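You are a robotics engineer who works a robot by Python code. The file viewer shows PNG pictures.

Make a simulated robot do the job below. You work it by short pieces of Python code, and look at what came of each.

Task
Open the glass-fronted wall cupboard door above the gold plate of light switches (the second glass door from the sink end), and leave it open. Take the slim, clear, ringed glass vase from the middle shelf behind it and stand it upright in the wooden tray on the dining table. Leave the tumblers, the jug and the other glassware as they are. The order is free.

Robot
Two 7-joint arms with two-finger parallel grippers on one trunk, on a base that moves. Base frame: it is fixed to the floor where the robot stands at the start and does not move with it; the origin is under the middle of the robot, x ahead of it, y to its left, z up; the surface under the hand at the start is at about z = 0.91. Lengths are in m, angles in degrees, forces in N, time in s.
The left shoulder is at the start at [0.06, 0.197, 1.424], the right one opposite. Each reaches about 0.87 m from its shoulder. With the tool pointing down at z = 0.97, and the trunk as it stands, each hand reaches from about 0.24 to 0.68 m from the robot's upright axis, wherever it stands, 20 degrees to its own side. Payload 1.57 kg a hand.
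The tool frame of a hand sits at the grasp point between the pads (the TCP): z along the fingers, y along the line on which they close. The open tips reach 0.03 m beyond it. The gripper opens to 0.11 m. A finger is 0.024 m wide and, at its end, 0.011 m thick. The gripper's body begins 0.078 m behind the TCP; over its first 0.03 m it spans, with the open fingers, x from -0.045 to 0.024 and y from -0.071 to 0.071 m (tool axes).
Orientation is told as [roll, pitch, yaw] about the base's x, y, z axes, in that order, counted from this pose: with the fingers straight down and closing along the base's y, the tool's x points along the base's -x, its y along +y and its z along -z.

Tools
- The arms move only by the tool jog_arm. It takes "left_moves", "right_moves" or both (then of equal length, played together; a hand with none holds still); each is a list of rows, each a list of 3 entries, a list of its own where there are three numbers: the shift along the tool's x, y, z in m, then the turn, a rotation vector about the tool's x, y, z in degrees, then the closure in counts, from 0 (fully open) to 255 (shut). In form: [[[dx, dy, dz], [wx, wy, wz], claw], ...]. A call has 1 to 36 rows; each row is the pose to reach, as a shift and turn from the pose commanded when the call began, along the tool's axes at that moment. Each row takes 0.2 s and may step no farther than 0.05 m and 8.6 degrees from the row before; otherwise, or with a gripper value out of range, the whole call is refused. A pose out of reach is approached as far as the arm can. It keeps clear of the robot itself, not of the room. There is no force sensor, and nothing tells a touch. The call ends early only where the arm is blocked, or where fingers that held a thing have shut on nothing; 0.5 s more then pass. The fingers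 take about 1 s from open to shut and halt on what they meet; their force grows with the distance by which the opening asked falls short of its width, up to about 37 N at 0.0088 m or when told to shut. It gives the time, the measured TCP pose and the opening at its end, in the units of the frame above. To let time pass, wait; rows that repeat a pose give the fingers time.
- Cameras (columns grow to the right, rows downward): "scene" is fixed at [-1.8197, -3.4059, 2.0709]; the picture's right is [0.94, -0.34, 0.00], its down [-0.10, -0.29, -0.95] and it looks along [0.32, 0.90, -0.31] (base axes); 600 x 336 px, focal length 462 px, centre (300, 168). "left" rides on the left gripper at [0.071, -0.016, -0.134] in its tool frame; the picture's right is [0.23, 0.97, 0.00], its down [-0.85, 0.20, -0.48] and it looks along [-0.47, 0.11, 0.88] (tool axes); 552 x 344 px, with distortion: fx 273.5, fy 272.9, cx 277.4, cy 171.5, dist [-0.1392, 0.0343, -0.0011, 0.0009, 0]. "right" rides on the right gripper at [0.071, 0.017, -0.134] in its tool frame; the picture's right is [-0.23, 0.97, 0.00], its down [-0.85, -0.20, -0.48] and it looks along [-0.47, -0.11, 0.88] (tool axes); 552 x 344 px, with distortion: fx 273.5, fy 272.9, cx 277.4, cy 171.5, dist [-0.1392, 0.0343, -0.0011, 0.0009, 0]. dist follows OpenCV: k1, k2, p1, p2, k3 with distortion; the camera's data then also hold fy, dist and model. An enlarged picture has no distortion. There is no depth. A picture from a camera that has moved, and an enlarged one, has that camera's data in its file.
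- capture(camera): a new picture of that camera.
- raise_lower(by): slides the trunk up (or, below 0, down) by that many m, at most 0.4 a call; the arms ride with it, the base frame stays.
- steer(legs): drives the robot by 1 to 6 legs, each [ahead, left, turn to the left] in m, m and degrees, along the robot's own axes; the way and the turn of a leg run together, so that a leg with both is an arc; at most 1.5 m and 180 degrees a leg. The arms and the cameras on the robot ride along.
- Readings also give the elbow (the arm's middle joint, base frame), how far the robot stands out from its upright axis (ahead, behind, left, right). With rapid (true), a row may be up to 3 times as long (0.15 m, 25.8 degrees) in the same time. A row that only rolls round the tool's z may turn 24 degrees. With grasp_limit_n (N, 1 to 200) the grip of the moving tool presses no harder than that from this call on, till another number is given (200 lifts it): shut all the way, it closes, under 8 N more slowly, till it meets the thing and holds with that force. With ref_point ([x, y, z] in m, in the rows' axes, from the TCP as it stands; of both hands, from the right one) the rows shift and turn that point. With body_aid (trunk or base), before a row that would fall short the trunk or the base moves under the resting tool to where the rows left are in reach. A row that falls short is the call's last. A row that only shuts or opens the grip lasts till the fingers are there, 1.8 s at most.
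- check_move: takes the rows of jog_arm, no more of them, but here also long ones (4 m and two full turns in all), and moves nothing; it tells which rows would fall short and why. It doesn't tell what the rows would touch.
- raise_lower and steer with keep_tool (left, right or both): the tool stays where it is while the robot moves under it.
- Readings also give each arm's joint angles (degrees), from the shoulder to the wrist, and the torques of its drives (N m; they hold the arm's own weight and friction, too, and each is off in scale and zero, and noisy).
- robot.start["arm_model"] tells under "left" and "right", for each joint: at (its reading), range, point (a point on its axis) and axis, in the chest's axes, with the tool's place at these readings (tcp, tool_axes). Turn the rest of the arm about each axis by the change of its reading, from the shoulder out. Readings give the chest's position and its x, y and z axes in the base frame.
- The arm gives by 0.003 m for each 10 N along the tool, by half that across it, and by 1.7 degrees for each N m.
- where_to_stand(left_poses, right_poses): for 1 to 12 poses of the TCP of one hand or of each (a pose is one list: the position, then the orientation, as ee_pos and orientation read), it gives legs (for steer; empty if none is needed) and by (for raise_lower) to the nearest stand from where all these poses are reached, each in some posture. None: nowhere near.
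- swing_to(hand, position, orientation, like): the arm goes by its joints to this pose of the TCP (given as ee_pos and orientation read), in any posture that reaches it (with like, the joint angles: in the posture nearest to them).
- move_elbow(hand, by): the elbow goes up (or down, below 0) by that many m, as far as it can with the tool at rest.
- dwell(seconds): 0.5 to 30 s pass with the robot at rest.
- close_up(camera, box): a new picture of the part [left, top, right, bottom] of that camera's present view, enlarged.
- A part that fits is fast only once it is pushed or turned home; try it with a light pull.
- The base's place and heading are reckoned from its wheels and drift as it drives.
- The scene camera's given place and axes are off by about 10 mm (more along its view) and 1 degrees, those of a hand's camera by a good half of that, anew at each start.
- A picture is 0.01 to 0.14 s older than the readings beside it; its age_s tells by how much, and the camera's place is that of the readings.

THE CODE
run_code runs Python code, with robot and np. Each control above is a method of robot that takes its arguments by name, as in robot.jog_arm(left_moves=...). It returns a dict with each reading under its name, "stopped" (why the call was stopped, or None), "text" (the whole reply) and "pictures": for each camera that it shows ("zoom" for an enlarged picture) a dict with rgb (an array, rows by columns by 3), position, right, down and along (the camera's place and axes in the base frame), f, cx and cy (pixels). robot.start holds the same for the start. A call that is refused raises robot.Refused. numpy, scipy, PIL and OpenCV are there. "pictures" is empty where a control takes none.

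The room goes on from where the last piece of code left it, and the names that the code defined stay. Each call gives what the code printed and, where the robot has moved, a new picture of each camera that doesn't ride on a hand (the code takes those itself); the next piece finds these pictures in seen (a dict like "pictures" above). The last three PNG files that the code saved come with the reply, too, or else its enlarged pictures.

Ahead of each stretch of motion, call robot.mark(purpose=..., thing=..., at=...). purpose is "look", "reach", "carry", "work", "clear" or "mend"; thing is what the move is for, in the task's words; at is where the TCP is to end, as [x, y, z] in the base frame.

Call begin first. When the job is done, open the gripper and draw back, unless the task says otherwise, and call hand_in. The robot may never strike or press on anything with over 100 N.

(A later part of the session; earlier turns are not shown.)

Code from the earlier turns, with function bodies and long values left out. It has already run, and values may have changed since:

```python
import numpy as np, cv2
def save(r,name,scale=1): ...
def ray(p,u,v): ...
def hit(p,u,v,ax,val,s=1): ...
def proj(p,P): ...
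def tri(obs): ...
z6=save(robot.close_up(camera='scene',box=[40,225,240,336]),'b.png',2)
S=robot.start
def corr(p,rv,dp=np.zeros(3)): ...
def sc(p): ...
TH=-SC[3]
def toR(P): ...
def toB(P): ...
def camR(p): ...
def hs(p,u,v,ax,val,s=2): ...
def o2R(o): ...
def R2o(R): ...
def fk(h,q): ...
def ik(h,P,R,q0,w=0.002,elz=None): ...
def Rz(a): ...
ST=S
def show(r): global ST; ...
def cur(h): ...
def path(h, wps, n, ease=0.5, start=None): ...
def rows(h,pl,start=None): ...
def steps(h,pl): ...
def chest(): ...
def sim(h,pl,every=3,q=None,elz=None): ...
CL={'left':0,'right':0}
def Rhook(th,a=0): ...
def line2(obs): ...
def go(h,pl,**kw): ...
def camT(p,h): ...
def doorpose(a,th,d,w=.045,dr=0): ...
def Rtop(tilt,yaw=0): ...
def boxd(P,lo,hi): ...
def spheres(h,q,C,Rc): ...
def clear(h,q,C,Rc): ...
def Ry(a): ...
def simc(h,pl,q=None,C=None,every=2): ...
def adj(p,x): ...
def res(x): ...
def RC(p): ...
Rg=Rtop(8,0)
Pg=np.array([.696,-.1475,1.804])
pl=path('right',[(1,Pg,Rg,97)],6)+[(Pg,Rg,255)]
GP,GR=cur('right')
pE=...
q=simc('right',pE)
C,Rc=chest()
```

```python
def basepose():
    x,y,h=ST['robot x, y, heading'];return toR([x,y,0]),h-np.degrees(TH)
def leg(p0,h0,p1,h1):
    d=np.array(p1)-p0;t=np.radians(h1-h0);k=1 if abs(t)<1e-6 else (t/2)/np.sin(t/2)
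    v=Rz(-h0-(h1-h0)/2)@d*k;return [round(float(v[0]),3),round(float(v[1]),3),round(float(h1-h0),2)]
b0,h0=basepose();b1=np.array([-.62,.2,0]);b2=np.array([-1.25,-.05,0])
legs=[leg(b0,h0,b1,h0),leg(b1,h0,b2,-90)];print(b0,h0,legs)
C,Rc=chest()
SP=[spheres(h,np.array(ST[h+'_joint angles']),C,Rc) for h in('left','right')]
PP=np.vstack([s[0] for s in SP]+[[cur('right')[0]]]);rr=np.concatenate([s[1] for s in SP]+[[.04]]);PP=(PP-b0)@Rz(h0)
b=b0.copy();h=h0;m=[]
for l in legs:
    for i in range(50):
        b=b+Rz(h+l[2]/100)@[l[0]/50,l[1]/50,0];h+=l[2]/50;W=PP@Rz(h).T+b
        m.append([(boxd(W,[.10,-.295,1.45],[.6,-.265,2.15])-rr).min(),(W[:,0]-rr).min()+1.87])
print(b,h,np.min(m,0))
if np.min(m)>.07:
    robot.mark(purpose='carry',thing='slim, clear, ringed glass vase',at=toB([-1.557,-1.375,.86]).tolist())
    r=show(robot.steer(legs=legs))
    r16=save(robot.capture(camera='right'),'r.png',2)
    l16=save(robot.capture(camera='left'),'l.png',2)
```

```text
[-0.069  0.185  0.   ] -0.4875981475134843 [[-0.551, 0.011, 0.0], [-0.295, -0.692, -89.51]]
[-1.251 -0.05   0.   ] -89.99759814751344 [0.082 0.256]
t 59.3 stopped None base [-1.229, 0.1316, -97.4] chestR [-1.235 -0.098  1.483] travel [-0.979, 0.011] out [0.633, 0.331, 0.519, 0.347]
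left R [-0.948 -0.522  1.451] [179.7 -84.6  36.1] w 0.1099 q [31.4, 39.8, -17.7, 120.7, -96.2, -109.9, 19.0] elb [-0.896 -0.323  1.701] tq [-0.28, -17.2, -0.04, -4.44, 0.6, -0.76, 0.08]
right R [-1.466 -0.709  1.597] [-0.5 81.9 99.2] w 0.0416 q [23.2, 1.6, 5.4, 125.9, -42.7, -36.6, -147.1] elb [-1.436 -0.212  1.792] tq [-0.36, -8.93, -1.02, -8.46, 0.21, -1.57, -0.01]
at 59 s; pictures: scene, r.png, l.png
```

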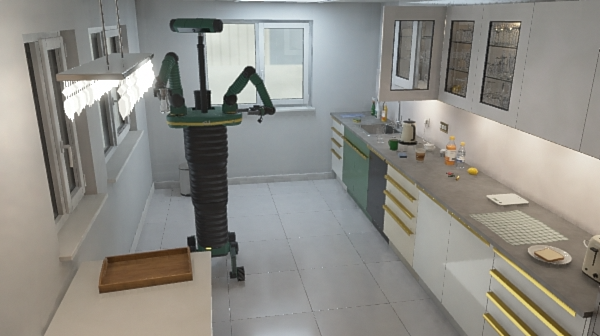

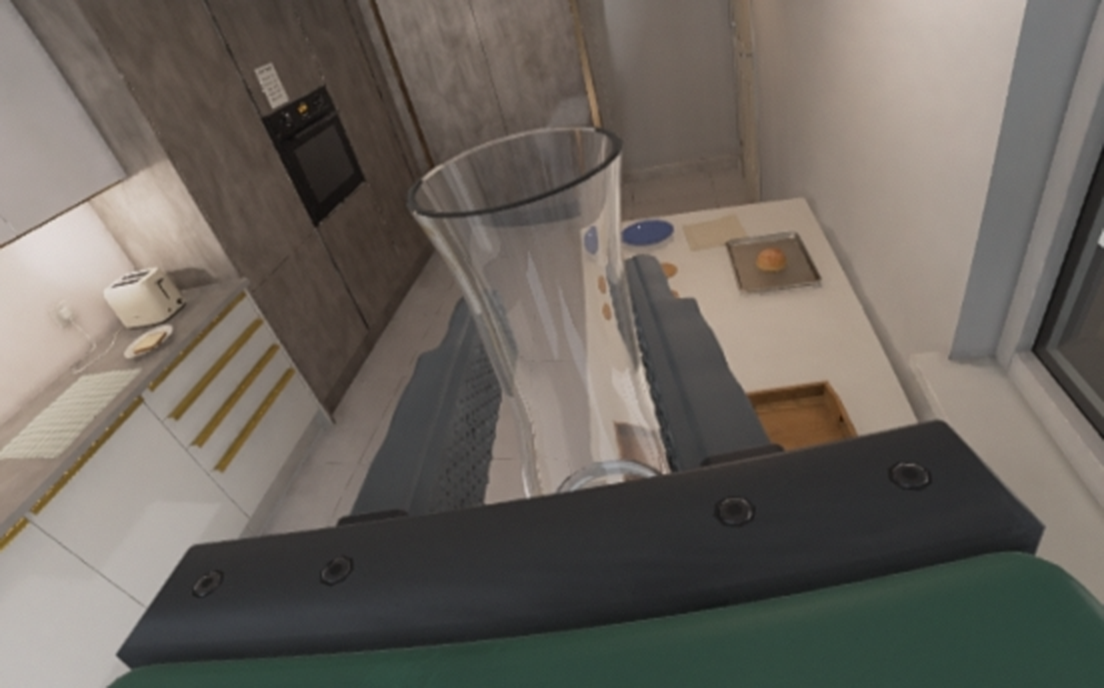

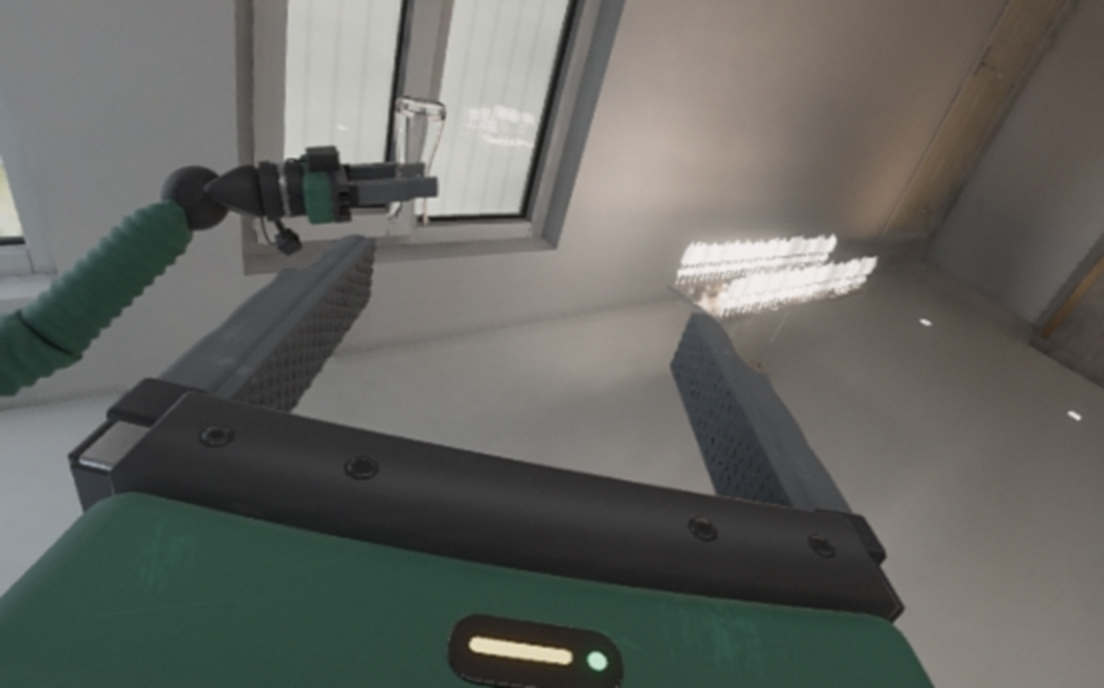

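```python
r16z=save(robot.close_up(camera='right',box=[340,165,450,233]),'a.png',2)
print('lamp',hit(camR(l16),668,287,0,-1.68,2),hit(camR(l16),680,272,0,-1.66,2))
robot.mark(purpose='carry',thing='slim, clear, ringed glass vase',at=toB([-1.557,-1.375,.86]).tolist())
r=show(robot.raise_lower(by=-0.4))
r17=save(robot.capture(camera='right'),'r.png',2)
s17=save(robot.close_up(camera='scene',box=[90,110,290,300]),'b.png',2)
print(proj(camR(sc(s17)),cur('right')[0])*2,proj(camR(sc(s17)),cur('left')[0])*2)
```

```text
lamp [-1.68  -1.572  1.991] [-1.66  -1.57   1.932]
t 64.5 stopped None base [-1.2288, 0.1315, -97.4] chestR [-1.233 -0.1    1.084] travel [-0.579, 0.411] out [0.632, 0.331, 0.519, 0.347]
left R [-0.948 -0.523  1.052] [-179.8  -84.5   35.8] w 0.1099 q [31.4, 39.7, -17.7, 120.8, -96.2, -109.9, 19.1] elb [-0.894 -0.323  1.299] tq [-0.38, -18.28, 0.06, -3.7, 0.56, -0.82, 0.13]
right R [-1.465 -0.709  1.198] [-0.4 81.8 99.3] w 0.0416 q [24.3, 1.5, 6.4, 125.8, -42.9, -36.5, -147.0] elb [-1.439 -0.211  1.393] tq [-0.48, -9.31, -1.53, -8.5, 0.31, -1.63, -0.06]
[525.97  168.314] [802.924 199.586]
at 64 s; pictures: scene, a.png, r.png, b.png
```

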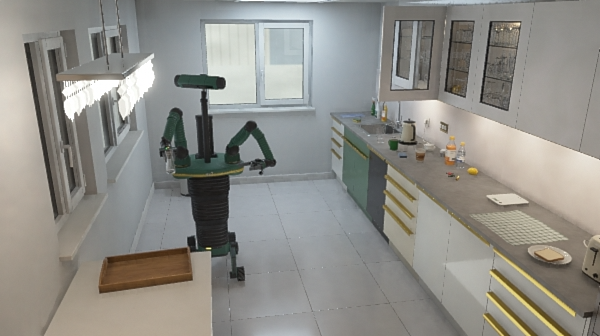

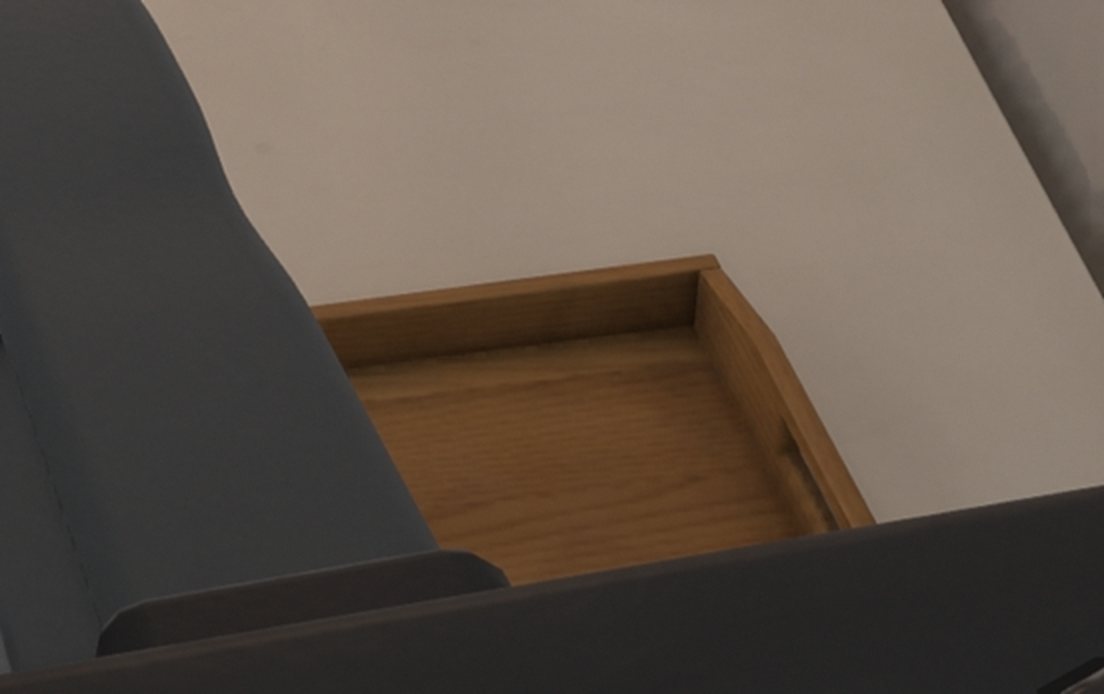

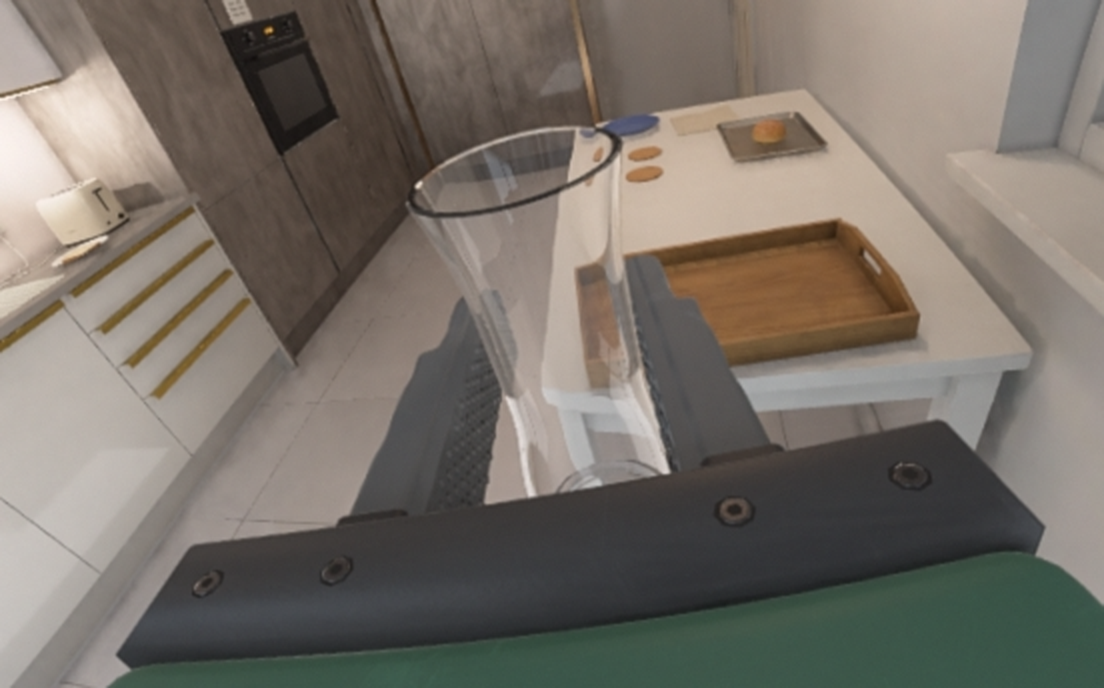

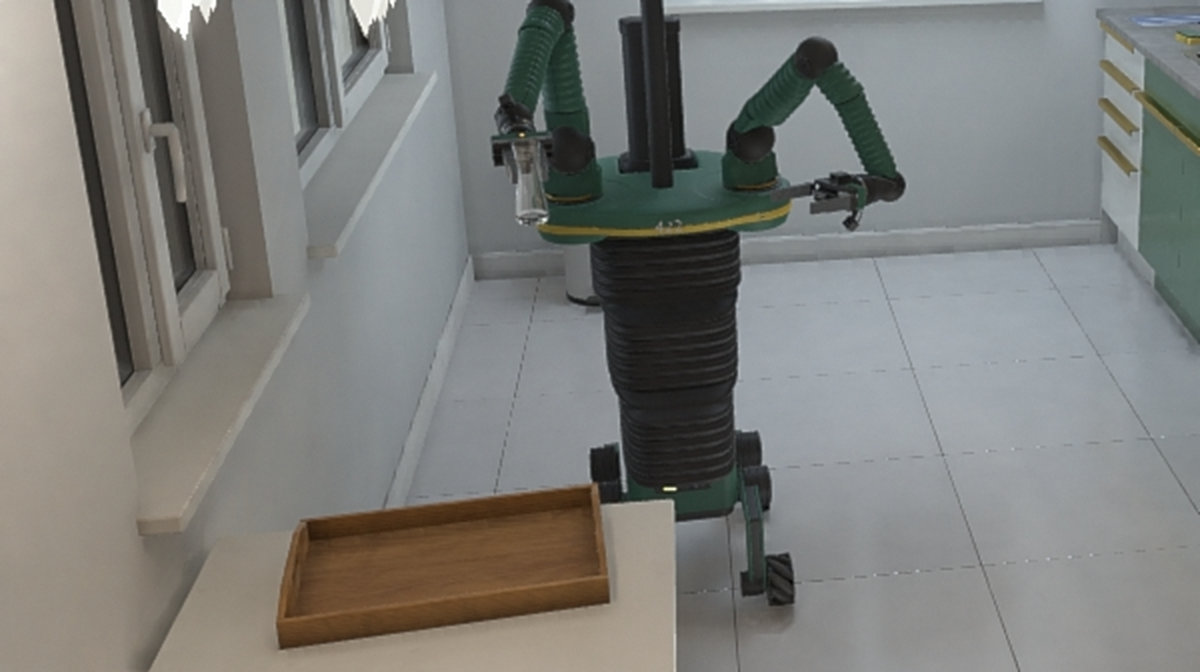

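```python
r17z=save(robot.close_up(camera='right',box=[360,100,480,175]),'a.png',2)
s17z=save(robot.close_up(camera='scene',box=[90,240,200,302]),'b.png',2)
s17v=save(robot.close_up(camera='scene',box=[145,140,195,178]),'c.png',2)
```

```text
at 64 s; pictures: a.png, b.png, c.png
```

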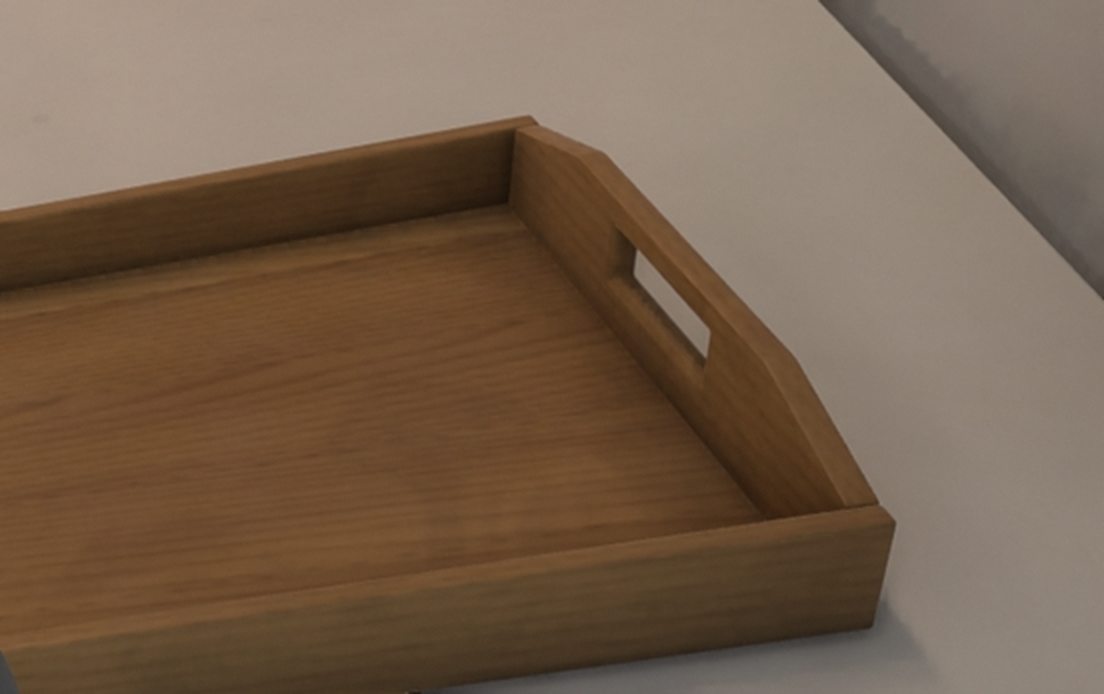

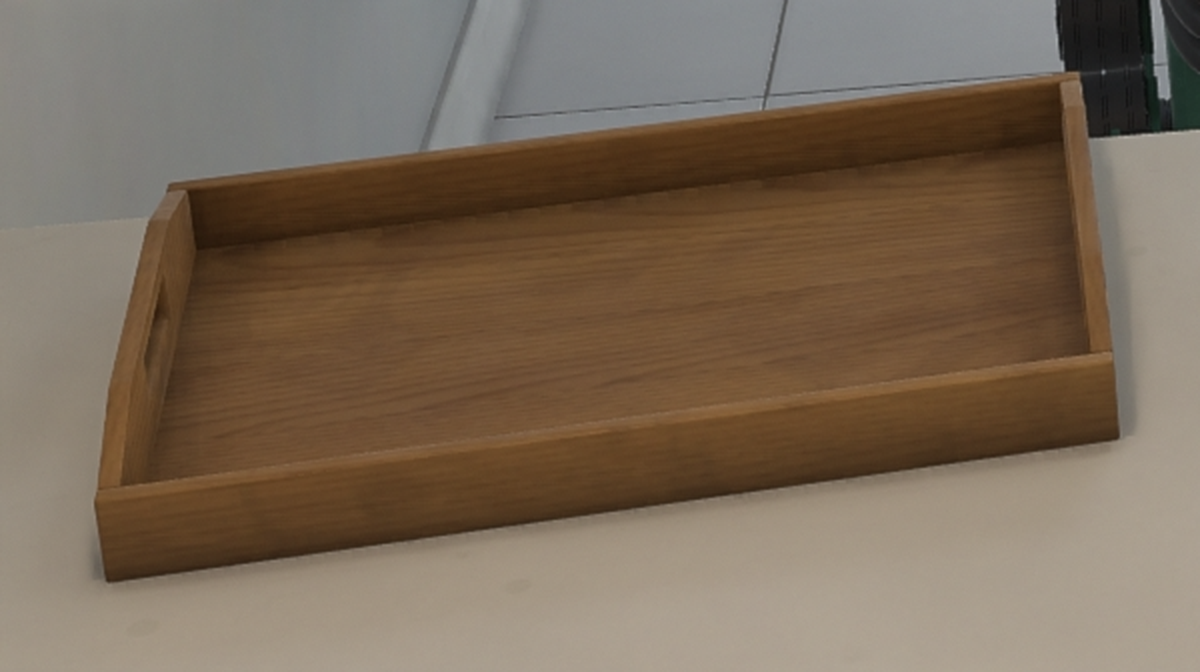

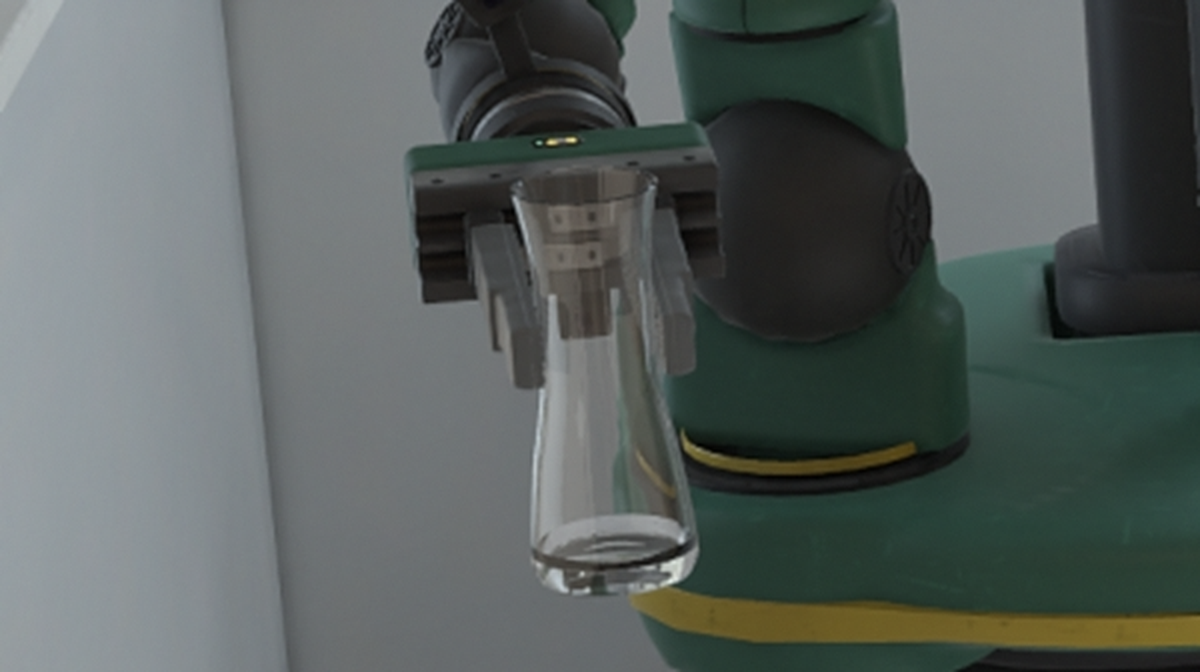

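```python
np.set_printoptions(precision=4)
A6,A7,SZ=RC(r16z),RC(r17z),camR(sc(s17z))
print('floor corner',tri([(A6,694,324,2),(A7,508,203,2)]))
print('rim far',tri([(A6,713,254,2),(A7,529,115,2)]),tri([(A7,529,115,2),(SZ,95,499,2)]))
print('rim near',tri([(A7,895,520,2),(SZ,169,183,2)]))
Pn=tri([(A7,895,520,2),(SZ,169,183,2)])[0]
print('table',hit(A7,872,626,1,Pn[1],2),tri([(RC(r17),1031,350,2),(camR(sc(z6)),250,228,2)]))
zr=Pn[2];cs=[hit(SZ,u,v,2,zr,2) for u,v in[(95,499),(1113,360),(1079,71),(169,183)]];print(cs,np.mean(cs,0))
pi_=hit(SZ,188,191,2,zr,2);print('depth',pi_,hit(SZ,196,248,1,pi_[1],2));print('outer',hit(SZ,107,581,1,cs[0][1],2))
SV=camR(sc(s17v));P0,R1=cur('right')
print(P0,hit(SV,585,186,1,P0[1],2),hit(SV,617,572,1,P0[1],2),hit(SV,603,350,1,P0[1]-.03,2))
print('vase axis',R1@GR.T@[0,0,1],GP)
```

```text
floor corner (array([-1.7698, -1.5173,  0.76  ]), [0.0013, 0.0013])
rim far (array([-1.7781, -1.527 ,  0.7956]), [0.0011, 0.0011]) (array([-1.7771, -1.5301,  0.7922]), [0.0035, 0.0035])
rim near (array([-1.8051, -1.2251,  0.7915]), [0.0034, 0.0034])
table [-1.8082 -1.2251  0.7497] (array([-1.9437, -1.179 ,  0.7468]), [0.0018, 0.0018])
[array([-1.7736, -1.5317,  0.7915]), array([-1.3191, -1.4893,  0.7915]), array([-1.3466, -1.1844,  0.7915]), array([-1.8013, -1.2285,  0.7915])] [-1.5601 -1.3585  0.7915]
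depth [-1.79   -1.2389  0.7915] [-1.7899 -1.2389  0.7586]
outer [-1.7736 -1.5317  0.7481]
[-1.4648 -0.7087  1.1983] [-1.4607 -0.7087  1.2457] [-1.4609 -0.7087  1.0971] [-1.4563 -0.7387  1.1919]
vase axis [0.0012 0.0037 1.    ] [ 0.6963 -0.1474  1.8062]
at 64 s; pictures: none, as the robot has not moved
```

```python
np.set_printoptions(precision=3)
b0,h0=basepose();legs=[leg(b0,h0,np.array([-1.28,-.72,0]),-89)];print(legs)
robot.mark(purpose='carry',thing='slim, clear, ringed glass vase',at=toB([-1.56,-1.355,.859]).tolist())
r=show(robot.steer(legs=legs))
r18=save(robot.capture(camera='right'),'r.png',2)
s18=save(robot.close_up(camera='scene',box=[70,120,290,310]),'b.png',2)
print(proj(camR(sc(s18)),cur('right')[0])*2)
Rp=Rz(-80)@GR
pF=path('right',[(.65,[-1.558,-1.35,1.0],Rp,255),(1,[-1.56,-1.355,.885],Rp,255)],13,ease=.7)
print(steps('right',pF));sim('right',pF)
print(robot.check_move(right_moves=rows('right',pF+[(np.array([-1.56,-1.355,.855]),Rp,255),(np.array([-1.572,-1.285,.875]),Rp,255),(np.array([-1.575,-1.255,1.0]),Rp,255)]))['text'])
```

```text
[[0.623, -0.07, -2.11]]
t 68.4 stopped None base [-1.3883, -0.4774, -99.0] chestR [-1.279 -0.725  1.083] travel [-0.58, 0.41] out [0.633, 0.312, 0.519, 0.347]
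left R [-1.01  -1.156  1.05 ] [-179.7  -84.6   33.7] w 0.1099 q [31.4, 39.9, -17.7, 120.6, -96.2, -109.9, 19.0] elb [-0.951 -0.96   1.301] tq [0.17, -17.27, -0.04, -4.09, 0.6, -0.81, 0.09]
right R [-1.532 -1.327  1.198] [-0.4 81.8 97.3] w 0.0416 q [24.2, 1.7, 6.4, 125.9, -42.7, -36.7, -147.3] elb [-1.487 -0.828  1.391] tq [0.02, -8.84, -1.26, -8.39, 0.3, -1.6, -0.09]
[480.952 254.811]
(np.float64(0.03263193447657432), np.float64(0.3357268817282124))
0 [-1.534 -1.329  1.188] [  25.    4.    6.  126.  -42.  -38. -149.] 0.0 elb [-1.491 -0.84   1.392] wr [-1.567 -1.09   1.223]
3 [-1.546 -1.338  1.124] [  25.   14.    5.  127.  -38.  -48. -158.] 0.0 elb [-1.513 -0.888  1.377] wr [-1.581 -1.1    1.159]
6 [-1.557 -1.348  1.031] [  25.   30.    3.  125.  -35.  -60. -168.] 0.0 elb [-1.546 -0.959  1.334] wr [-1.596 -1.111  1.066]
9 [-1.559 -1.353  0.94 ] [  17.   47.   -7.  120.  -31.  -73. -169.] 0.0 elb [-1.542 -1.029  1.268] wr [-1.6   -1.116  0.975]
12 [-1.56  -1.355  0.885] [  13.   58.  -10.  115.  -28.  -79. -169.] 0.0 elb [-1.537 -1.061  1.22 ] wr [-1.601 -1.118  0.92 ]
every row is in reach
at 68 s; pictures: scene, r.png, b.png
```

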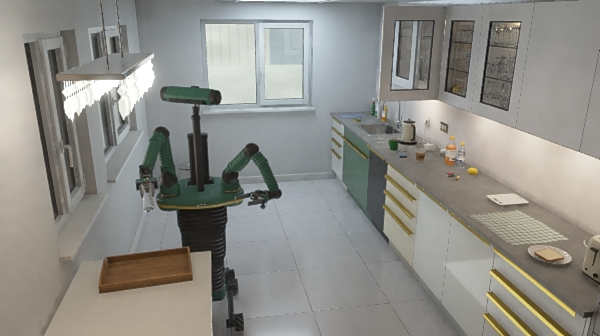

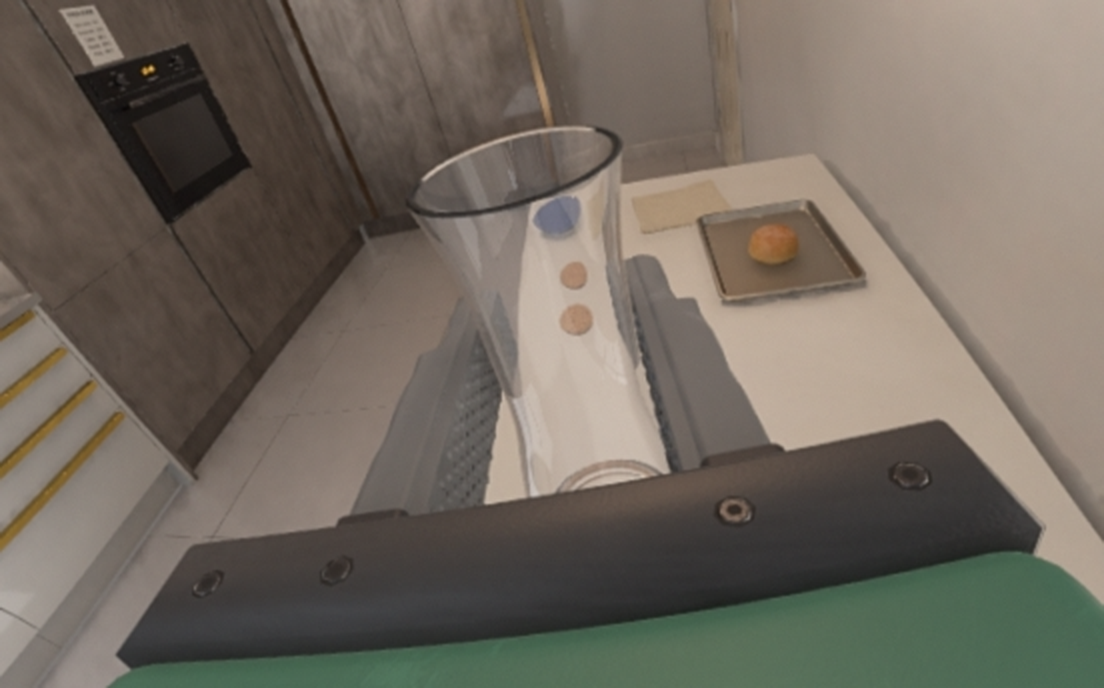

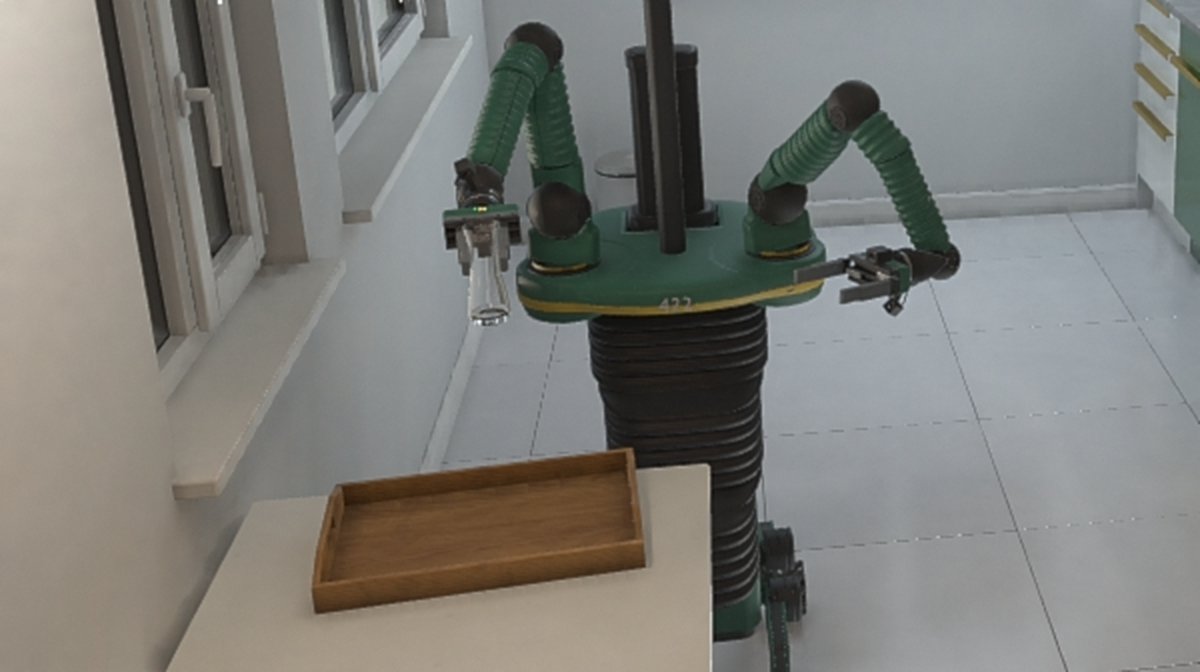

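```python
pF=path('right',[(.65,[-1.558,-1.35,1.0],Rp,255),(1,[-1.56,-1.355,.877],Rp,255)],13,ease=.7)
robot.mark(purpose='carry',thing='slim, clear, ringed glass vase',at=toB([-1.56,-1.355,.859]).tolist())
r=go('right',pF)
r19=save(robot.capture(camera='right'),'r.png',2)
u,v=proj(RC(r19),[-1.77,-1.517,.775]);print(u,v)
x0=int(min(u-46,460));r19z=save(robot.close_up(camera='right',box=[x0,int(v-29),x0+92,int(v+29)]),'a.png',2)
u,v=proj(camR(sc(S['pictures']['scene'])),[-1.556,-1.355,.83]);BOX=[int(u-40),int(v-26),int(u+40),int(v+20)]
s19=save(robot.close_up(camera='scene',box=BOX),'b.png',2)
```

```text
t 71.9 stopped None base [-1.3883, -0.4773, -99.0] chestR [-1.279 -0.725  1.083] travel [-0.58, 0.41] out [0.663, 0.311, 0.519, 0.379]
left R [-1.009 -1.157  1.051] [-180.   -84.5   34. ] w 0.1099 q [31.4, 39.8, -17.7, 120.7, -96.3, -109.9, 18.9] elb [-0.949 -0.958  1.301] tq [-0.31, -17.41, -0.24, -3.94, 0.51, -0.81, 0.02]
right R [-1.558 -1.355  0.876] [-1.7 81.7 98.1] w 0.0416 q [3.1, 61.2, -20.0, 115.4, -22.8, -83.8, -161.6] elb [-1.497 -1.075  1.206] tq [-0.24, -15.53, -3.55, -2.62, 0.26, -1.69, -0.06]
498.66456233342547 133.5073230676436
at 72 s; pictures: scene, r.png, a.png, b.png
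```

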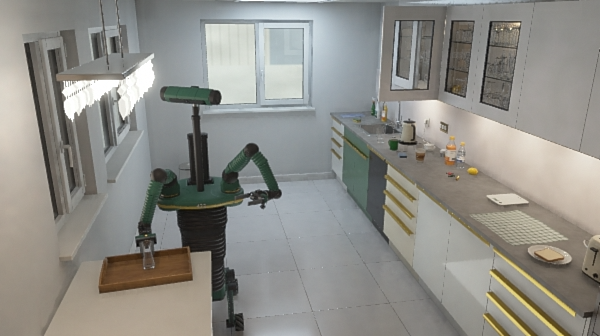

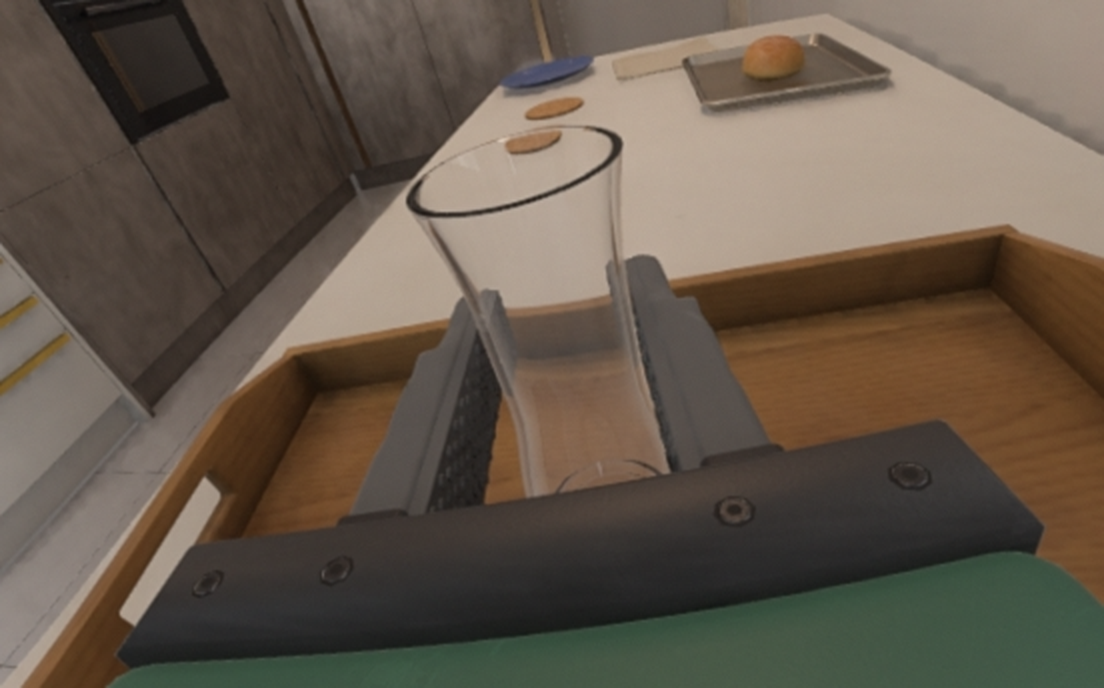

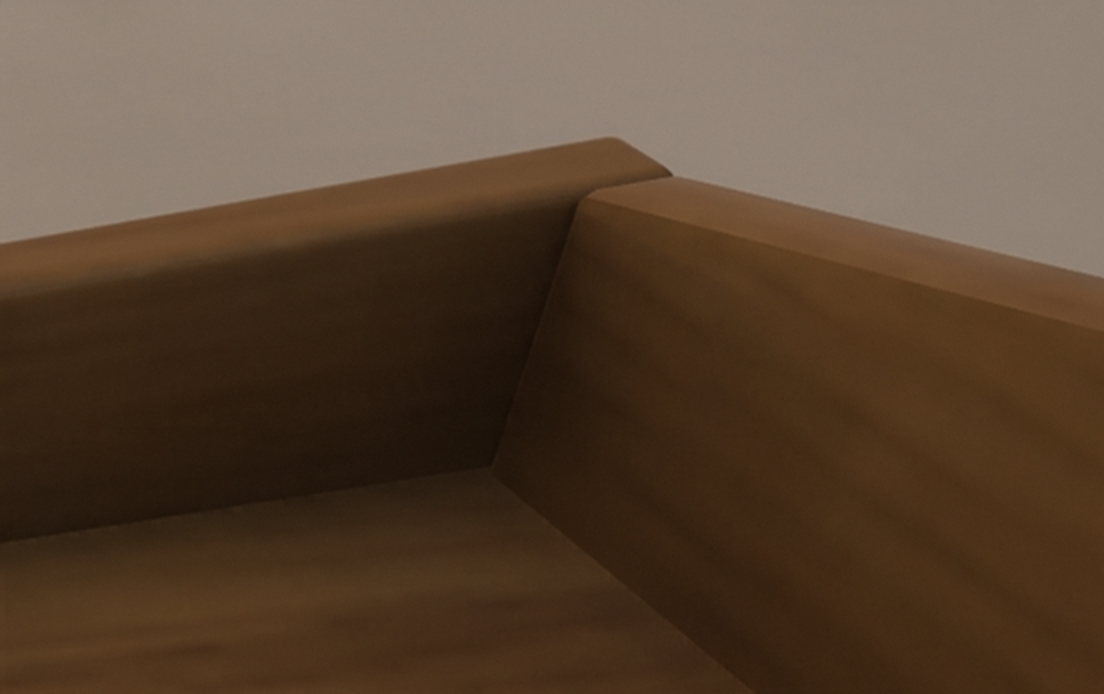

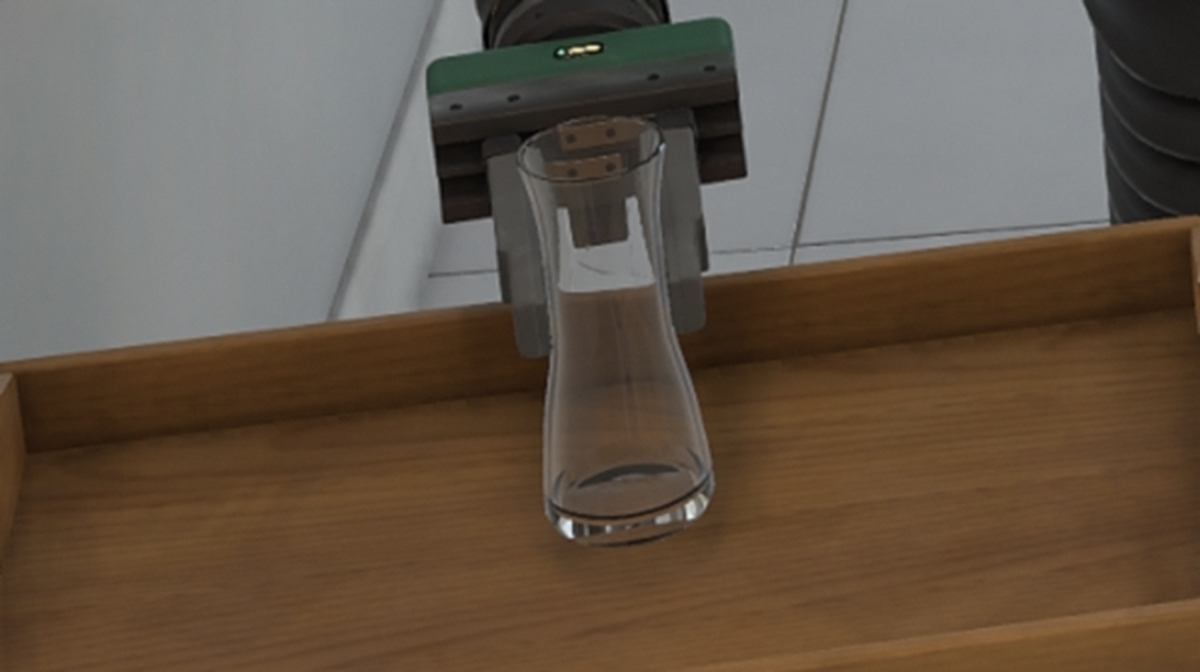

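```python
np.set_printoptions(precision=4)
A9,A9f=RC(r19z),RC(r19)
print(tri([(A9,494,467,2),(A6,694,324,2)]),tri([(A9,494,467,2),(A7,508,203,2)]),tri([(A9,494,467,2),(A6,694,324,2),(A7,508,203,2)]))
print('rim',tri([(A9,615,136,2),(SZ,95,499,2)]),tri([(A9f,287,348,2),(SZ,1113,360,2)]))
wi=np.linalg.norm(hit(SZ,121,487,2,.792,2)-hit(SZ,1090,354,2,.792,2));print('inner width',wi)
for z in(.752,.756,.76,.764):
    a,b=hit(A9,494,467,2,z,2),hit(A9f,316,392,2,z,2);print(z,a,b,np.linalg.norm(a-b))
P0,R1=cur('right');print(P0,'axis',R1@GR.T@[0,0,1])
S9=camR(sc(s19));print(hit(S9,591,149,1,P0[1],2),hit(S9,631,508,1,P0[1],2))
```

```text
(array([-1.7679, -1.5153,  0.7624]), [0.0, 0.0]) (array([-1.7729, -1.5235,  0.7562]), [0.0, 0.0]) (array([-1.7699, -1.518 ,  0.7598]), [0.0005, 0.0012, 0.0014])
rim (array([-1.7761, -1.5307,  0.793 ]), [0.003, 0.003]) (array([-1.3179, -1.4917,  0.794 ]), [0.0014, 0.0014])
inner width 0.43563638898256657
0.752 [-1.7764 -1.5292  0.752 ] [-1.3169 -1.4909  0.752 ] 0.4611073060861347
0.756 [-1.7731 -1.5238  0.756 ] [-1.322  -1.4862  0.756 ] 0.45270201165390783
0.76 [-1.7698 -1.5184  0.76  ] [-1.327  -1.4815  0.76  ] 0.44429671722168046
0.764 [-1.7665 -1.513   0.764 ] [-1.3321 -1.4769  0.764 ] 0.4358914227894533
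[-1.5577 -1.3549  0.8763] axis [-0.0018  0.0015  1.    ]
[-1.5537 -1.3549  0.9244] [-1.5531 -1.3549  0.7764]
at 72 s; pictures: none, as the robot has not moved
```

```python
np.set_printoptions(precision=4)
pl=path('right',[(1,[P0[0],P0[1],.8575],Rp,255)],5,ease=.6)
robot.mark(purpose='carry',thing='slim, clear, ringed glass vase',at=toB(pl[-1][0]).tolist())
r=go('right',pl)
r20=save(robot.capture(camera='right'),'r.png',2)
s20=save(robot.close_up(camera='scene',box=BOX),'b.png',2)
```

```text
t 73.2 stopped None base [-1.3883, -0.4773, -99.0] chestR [-1.279  -0.7249  1.0832] travel [-0.58, 0.41] out [0.663, 0.311, 0.519, 0.383]
left R [-1.0091 -1.1573  1.0507] [-179.8  -84.7   34. ] w 0.1099 q [31.4, 39.9, -17.7, 120.7, -96.3, -109.9, 18.9] elb [-0.9489 -0.9582  1.3008] tq [0.14, -17.74, -0.03, -3.41, 0.52, -0.76, 0.06]
right R [-1.5596 -1.3553  0.8574] [-1.6 81.7 98.1] w 0.0416 q [-2.0, 67.1, -25.6, 113.0, -18.7, -87.0, -156.6] elb [-1.4741 -1.0871  1.1751] tq [0.2, -15.39, -4.37, -2.35, 0.33, -1.64, -0.04]
at 73 s; pictures: scene, r.png, b.png
```

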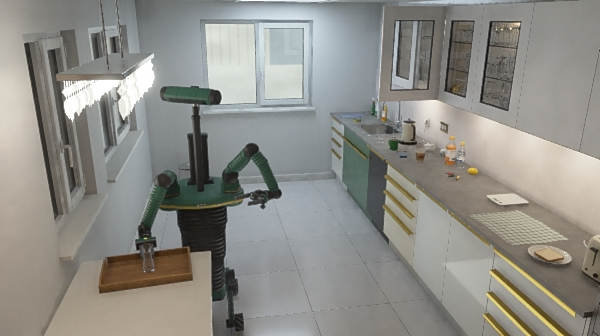

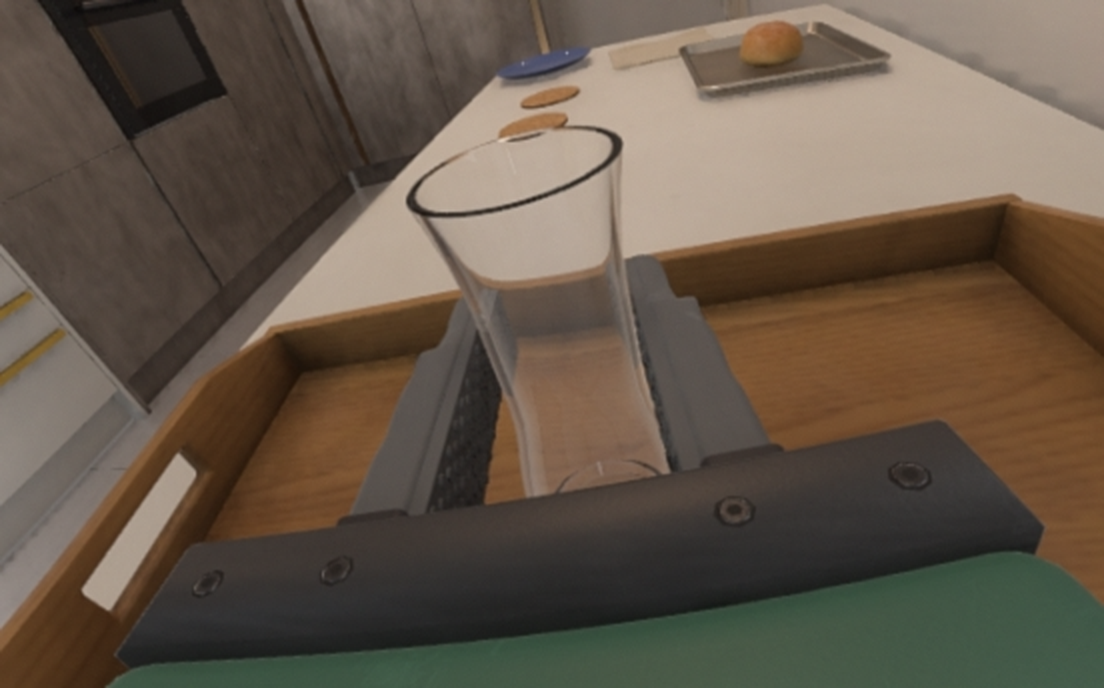

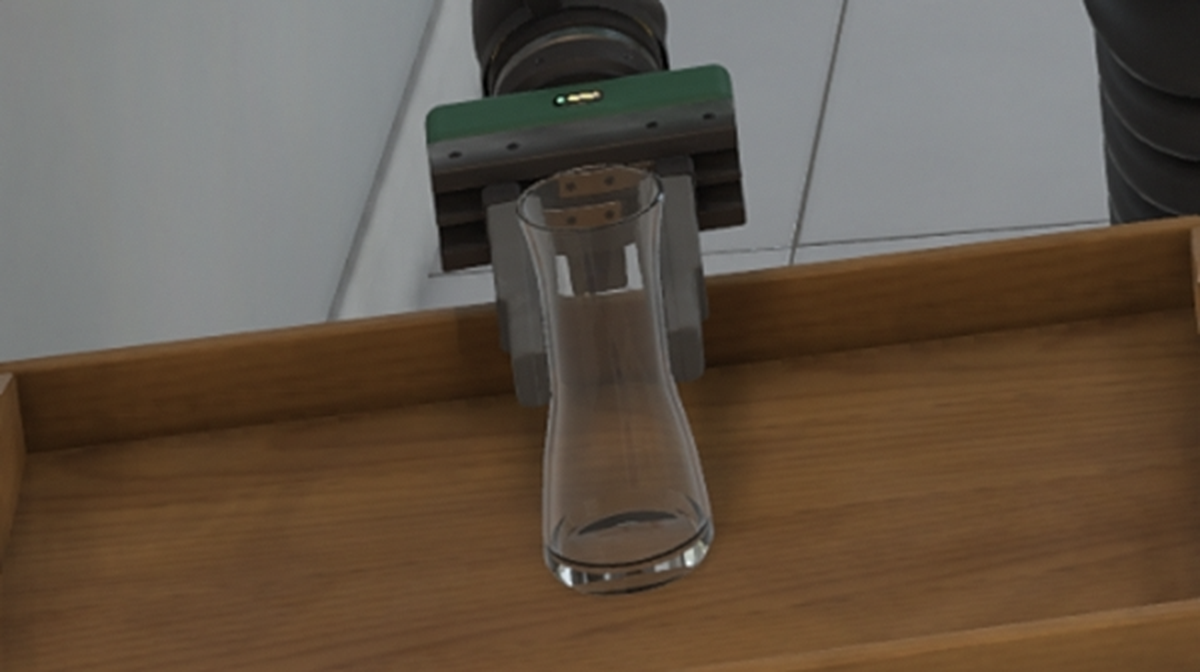

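```python
for i in range(3):
    P1,R1=cur('right')
    r=go('right',[(P1-[0,0,.002],R1,255),(P1-[0,0,.0035],R1,255)])
    if r['right_joint torques'][5]>-1.4 or r['stopped']: break
r21=save(robot.capture(camera='right'),'r.png',2)
s21=save(robot.close_up(camera='scene',box=BOX),'b.png',2)
```

```text
t 73.8 stopped None base [-1.3883, -0.4774, -99.0] chestR [-1.2801 -0.7233  1.0839] travel [-0.58, 0.41] out [0.663, 0.311, 0.519, 0.382]
left R [-1.0089 -1.1568  1.051 ] [179.8 -84.6  34.1] w 0.1099 q [31.4, 39.9, -17.7, 120.7, -96.3, -109.9, 18.9] elb [-0.951  -0.9608  1.3021] tq [-0.05, -16.75, 0.09, -4.15, 0.62, -0.77, 0.03]
right R [-1.5585 -1.3554  0.8552] [-0.2 81.8 99.4] w 0.0416 q [-2.1, 67.4, -25.5, 112.8, -18.4, -87.1, -156.9] elb [-1.4719 -1.0866  1.1742] tq [-1.62, -13.03, -3.64, -1.5, -0.09, -0.78, 0.08]
at 74 s; pictures: scene, r.png, b.png
```

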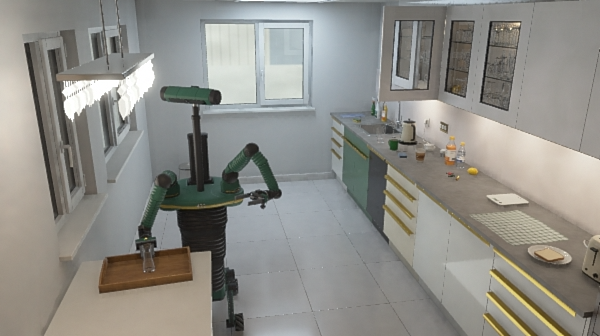

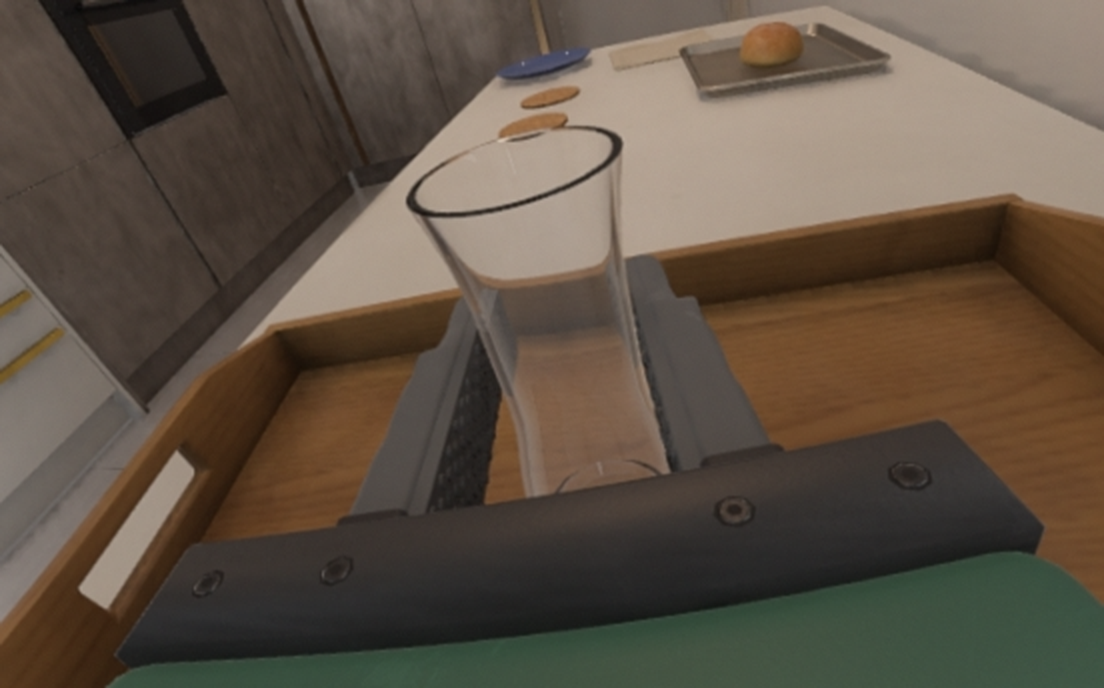

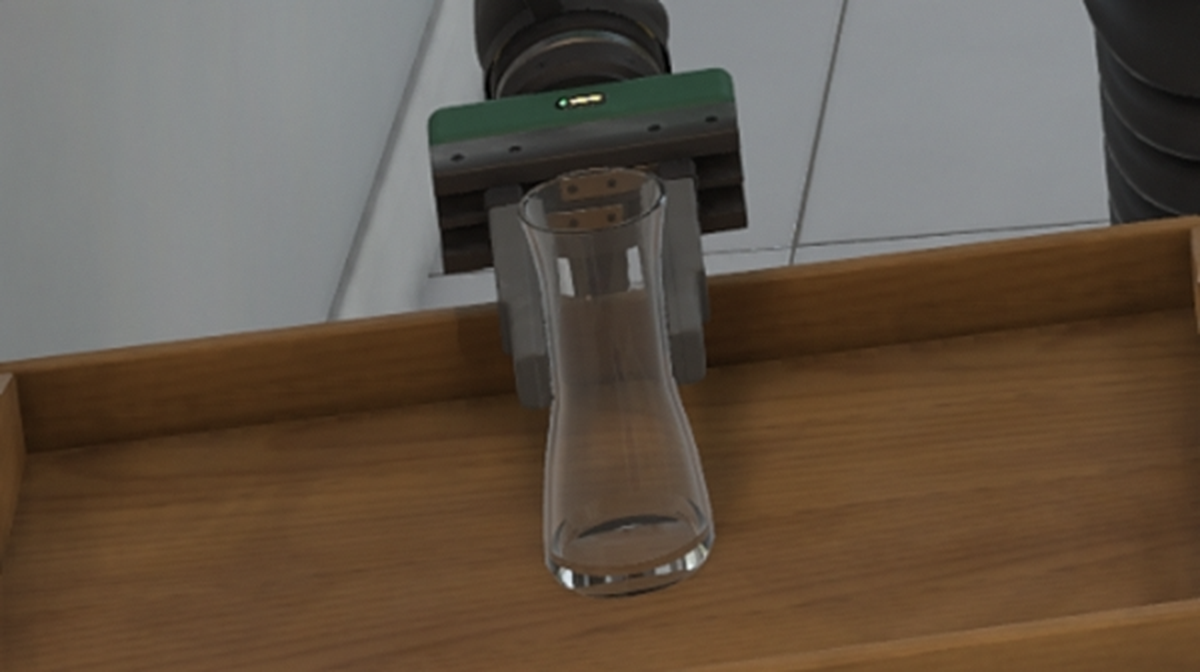

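```python
P1,R1=cur('right');bk=-R1[:,2].copy();bk[2]=0;bk/=np.linalg.norm(bk)
CL['right']=0
pl=[(P1,R1,0)]+path('right',[(.5,P1+bk*.065+[0,0,.04],R1,0),(1,P1+bk*.095+[0,0,.16],R1,0)],9,ease=.6)
c=robot.check_move(right_moves=rows('right',pl))['text'];print(c,steps('right',pl))
if 'short' not in c:
    robot.mark(purpose='clear',thing='slim, clear, ringed glass vase',at=toB(pl[-1][0]).tolist())
    r=go('right',pl)
    r22=save(robot.capture(camera='right'),'r.png',2)
    s22=save(robot.close_up(camera='scene',box=[85,200,215,300]),'b.png',2)
    s23=save(robot.close_up(camera='scene',box=[330,0,520,190]),'c.png',2)
```

```text
every row is in reach (np.float64(0.03297910615798346), np.float64(1.5887390832565912e-14))
t 77.0 stopped None base [-1.3883, -0.4773, -99.0] chestR [-1.2802 -0.7234  1.0836] travel [-0.58, 0.41] out [0.577, 0.312, 0.519, 0.398]
left R [-1.009  -1.1574  1.0506] [-179.8  -84.6   33.9] w 0.1099 q [31.4, 39.9, -17.7, 120.6, -96.2, -109.9, 19.0] elb [-0.9525 -0.9617  1.2996] tq [0.06, -18.16, -0.08, -3.67, 0.54, -0.75, 0.05]
right R [-1.5764 -1.264   1.0129] [  0.3  81.6 100. ] w 0.1099 q [-8.6, 36.2, -43.6, 139.7, -37.3, -86.4, -153.5] elb [-1.466  -0.9899  1.3184] tq [0.53, -10.33, -3.69, -3.08, 0.31, -1.35, -0.03]
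at 77 s; pictures: scene, r.png, b.png, c.png
```

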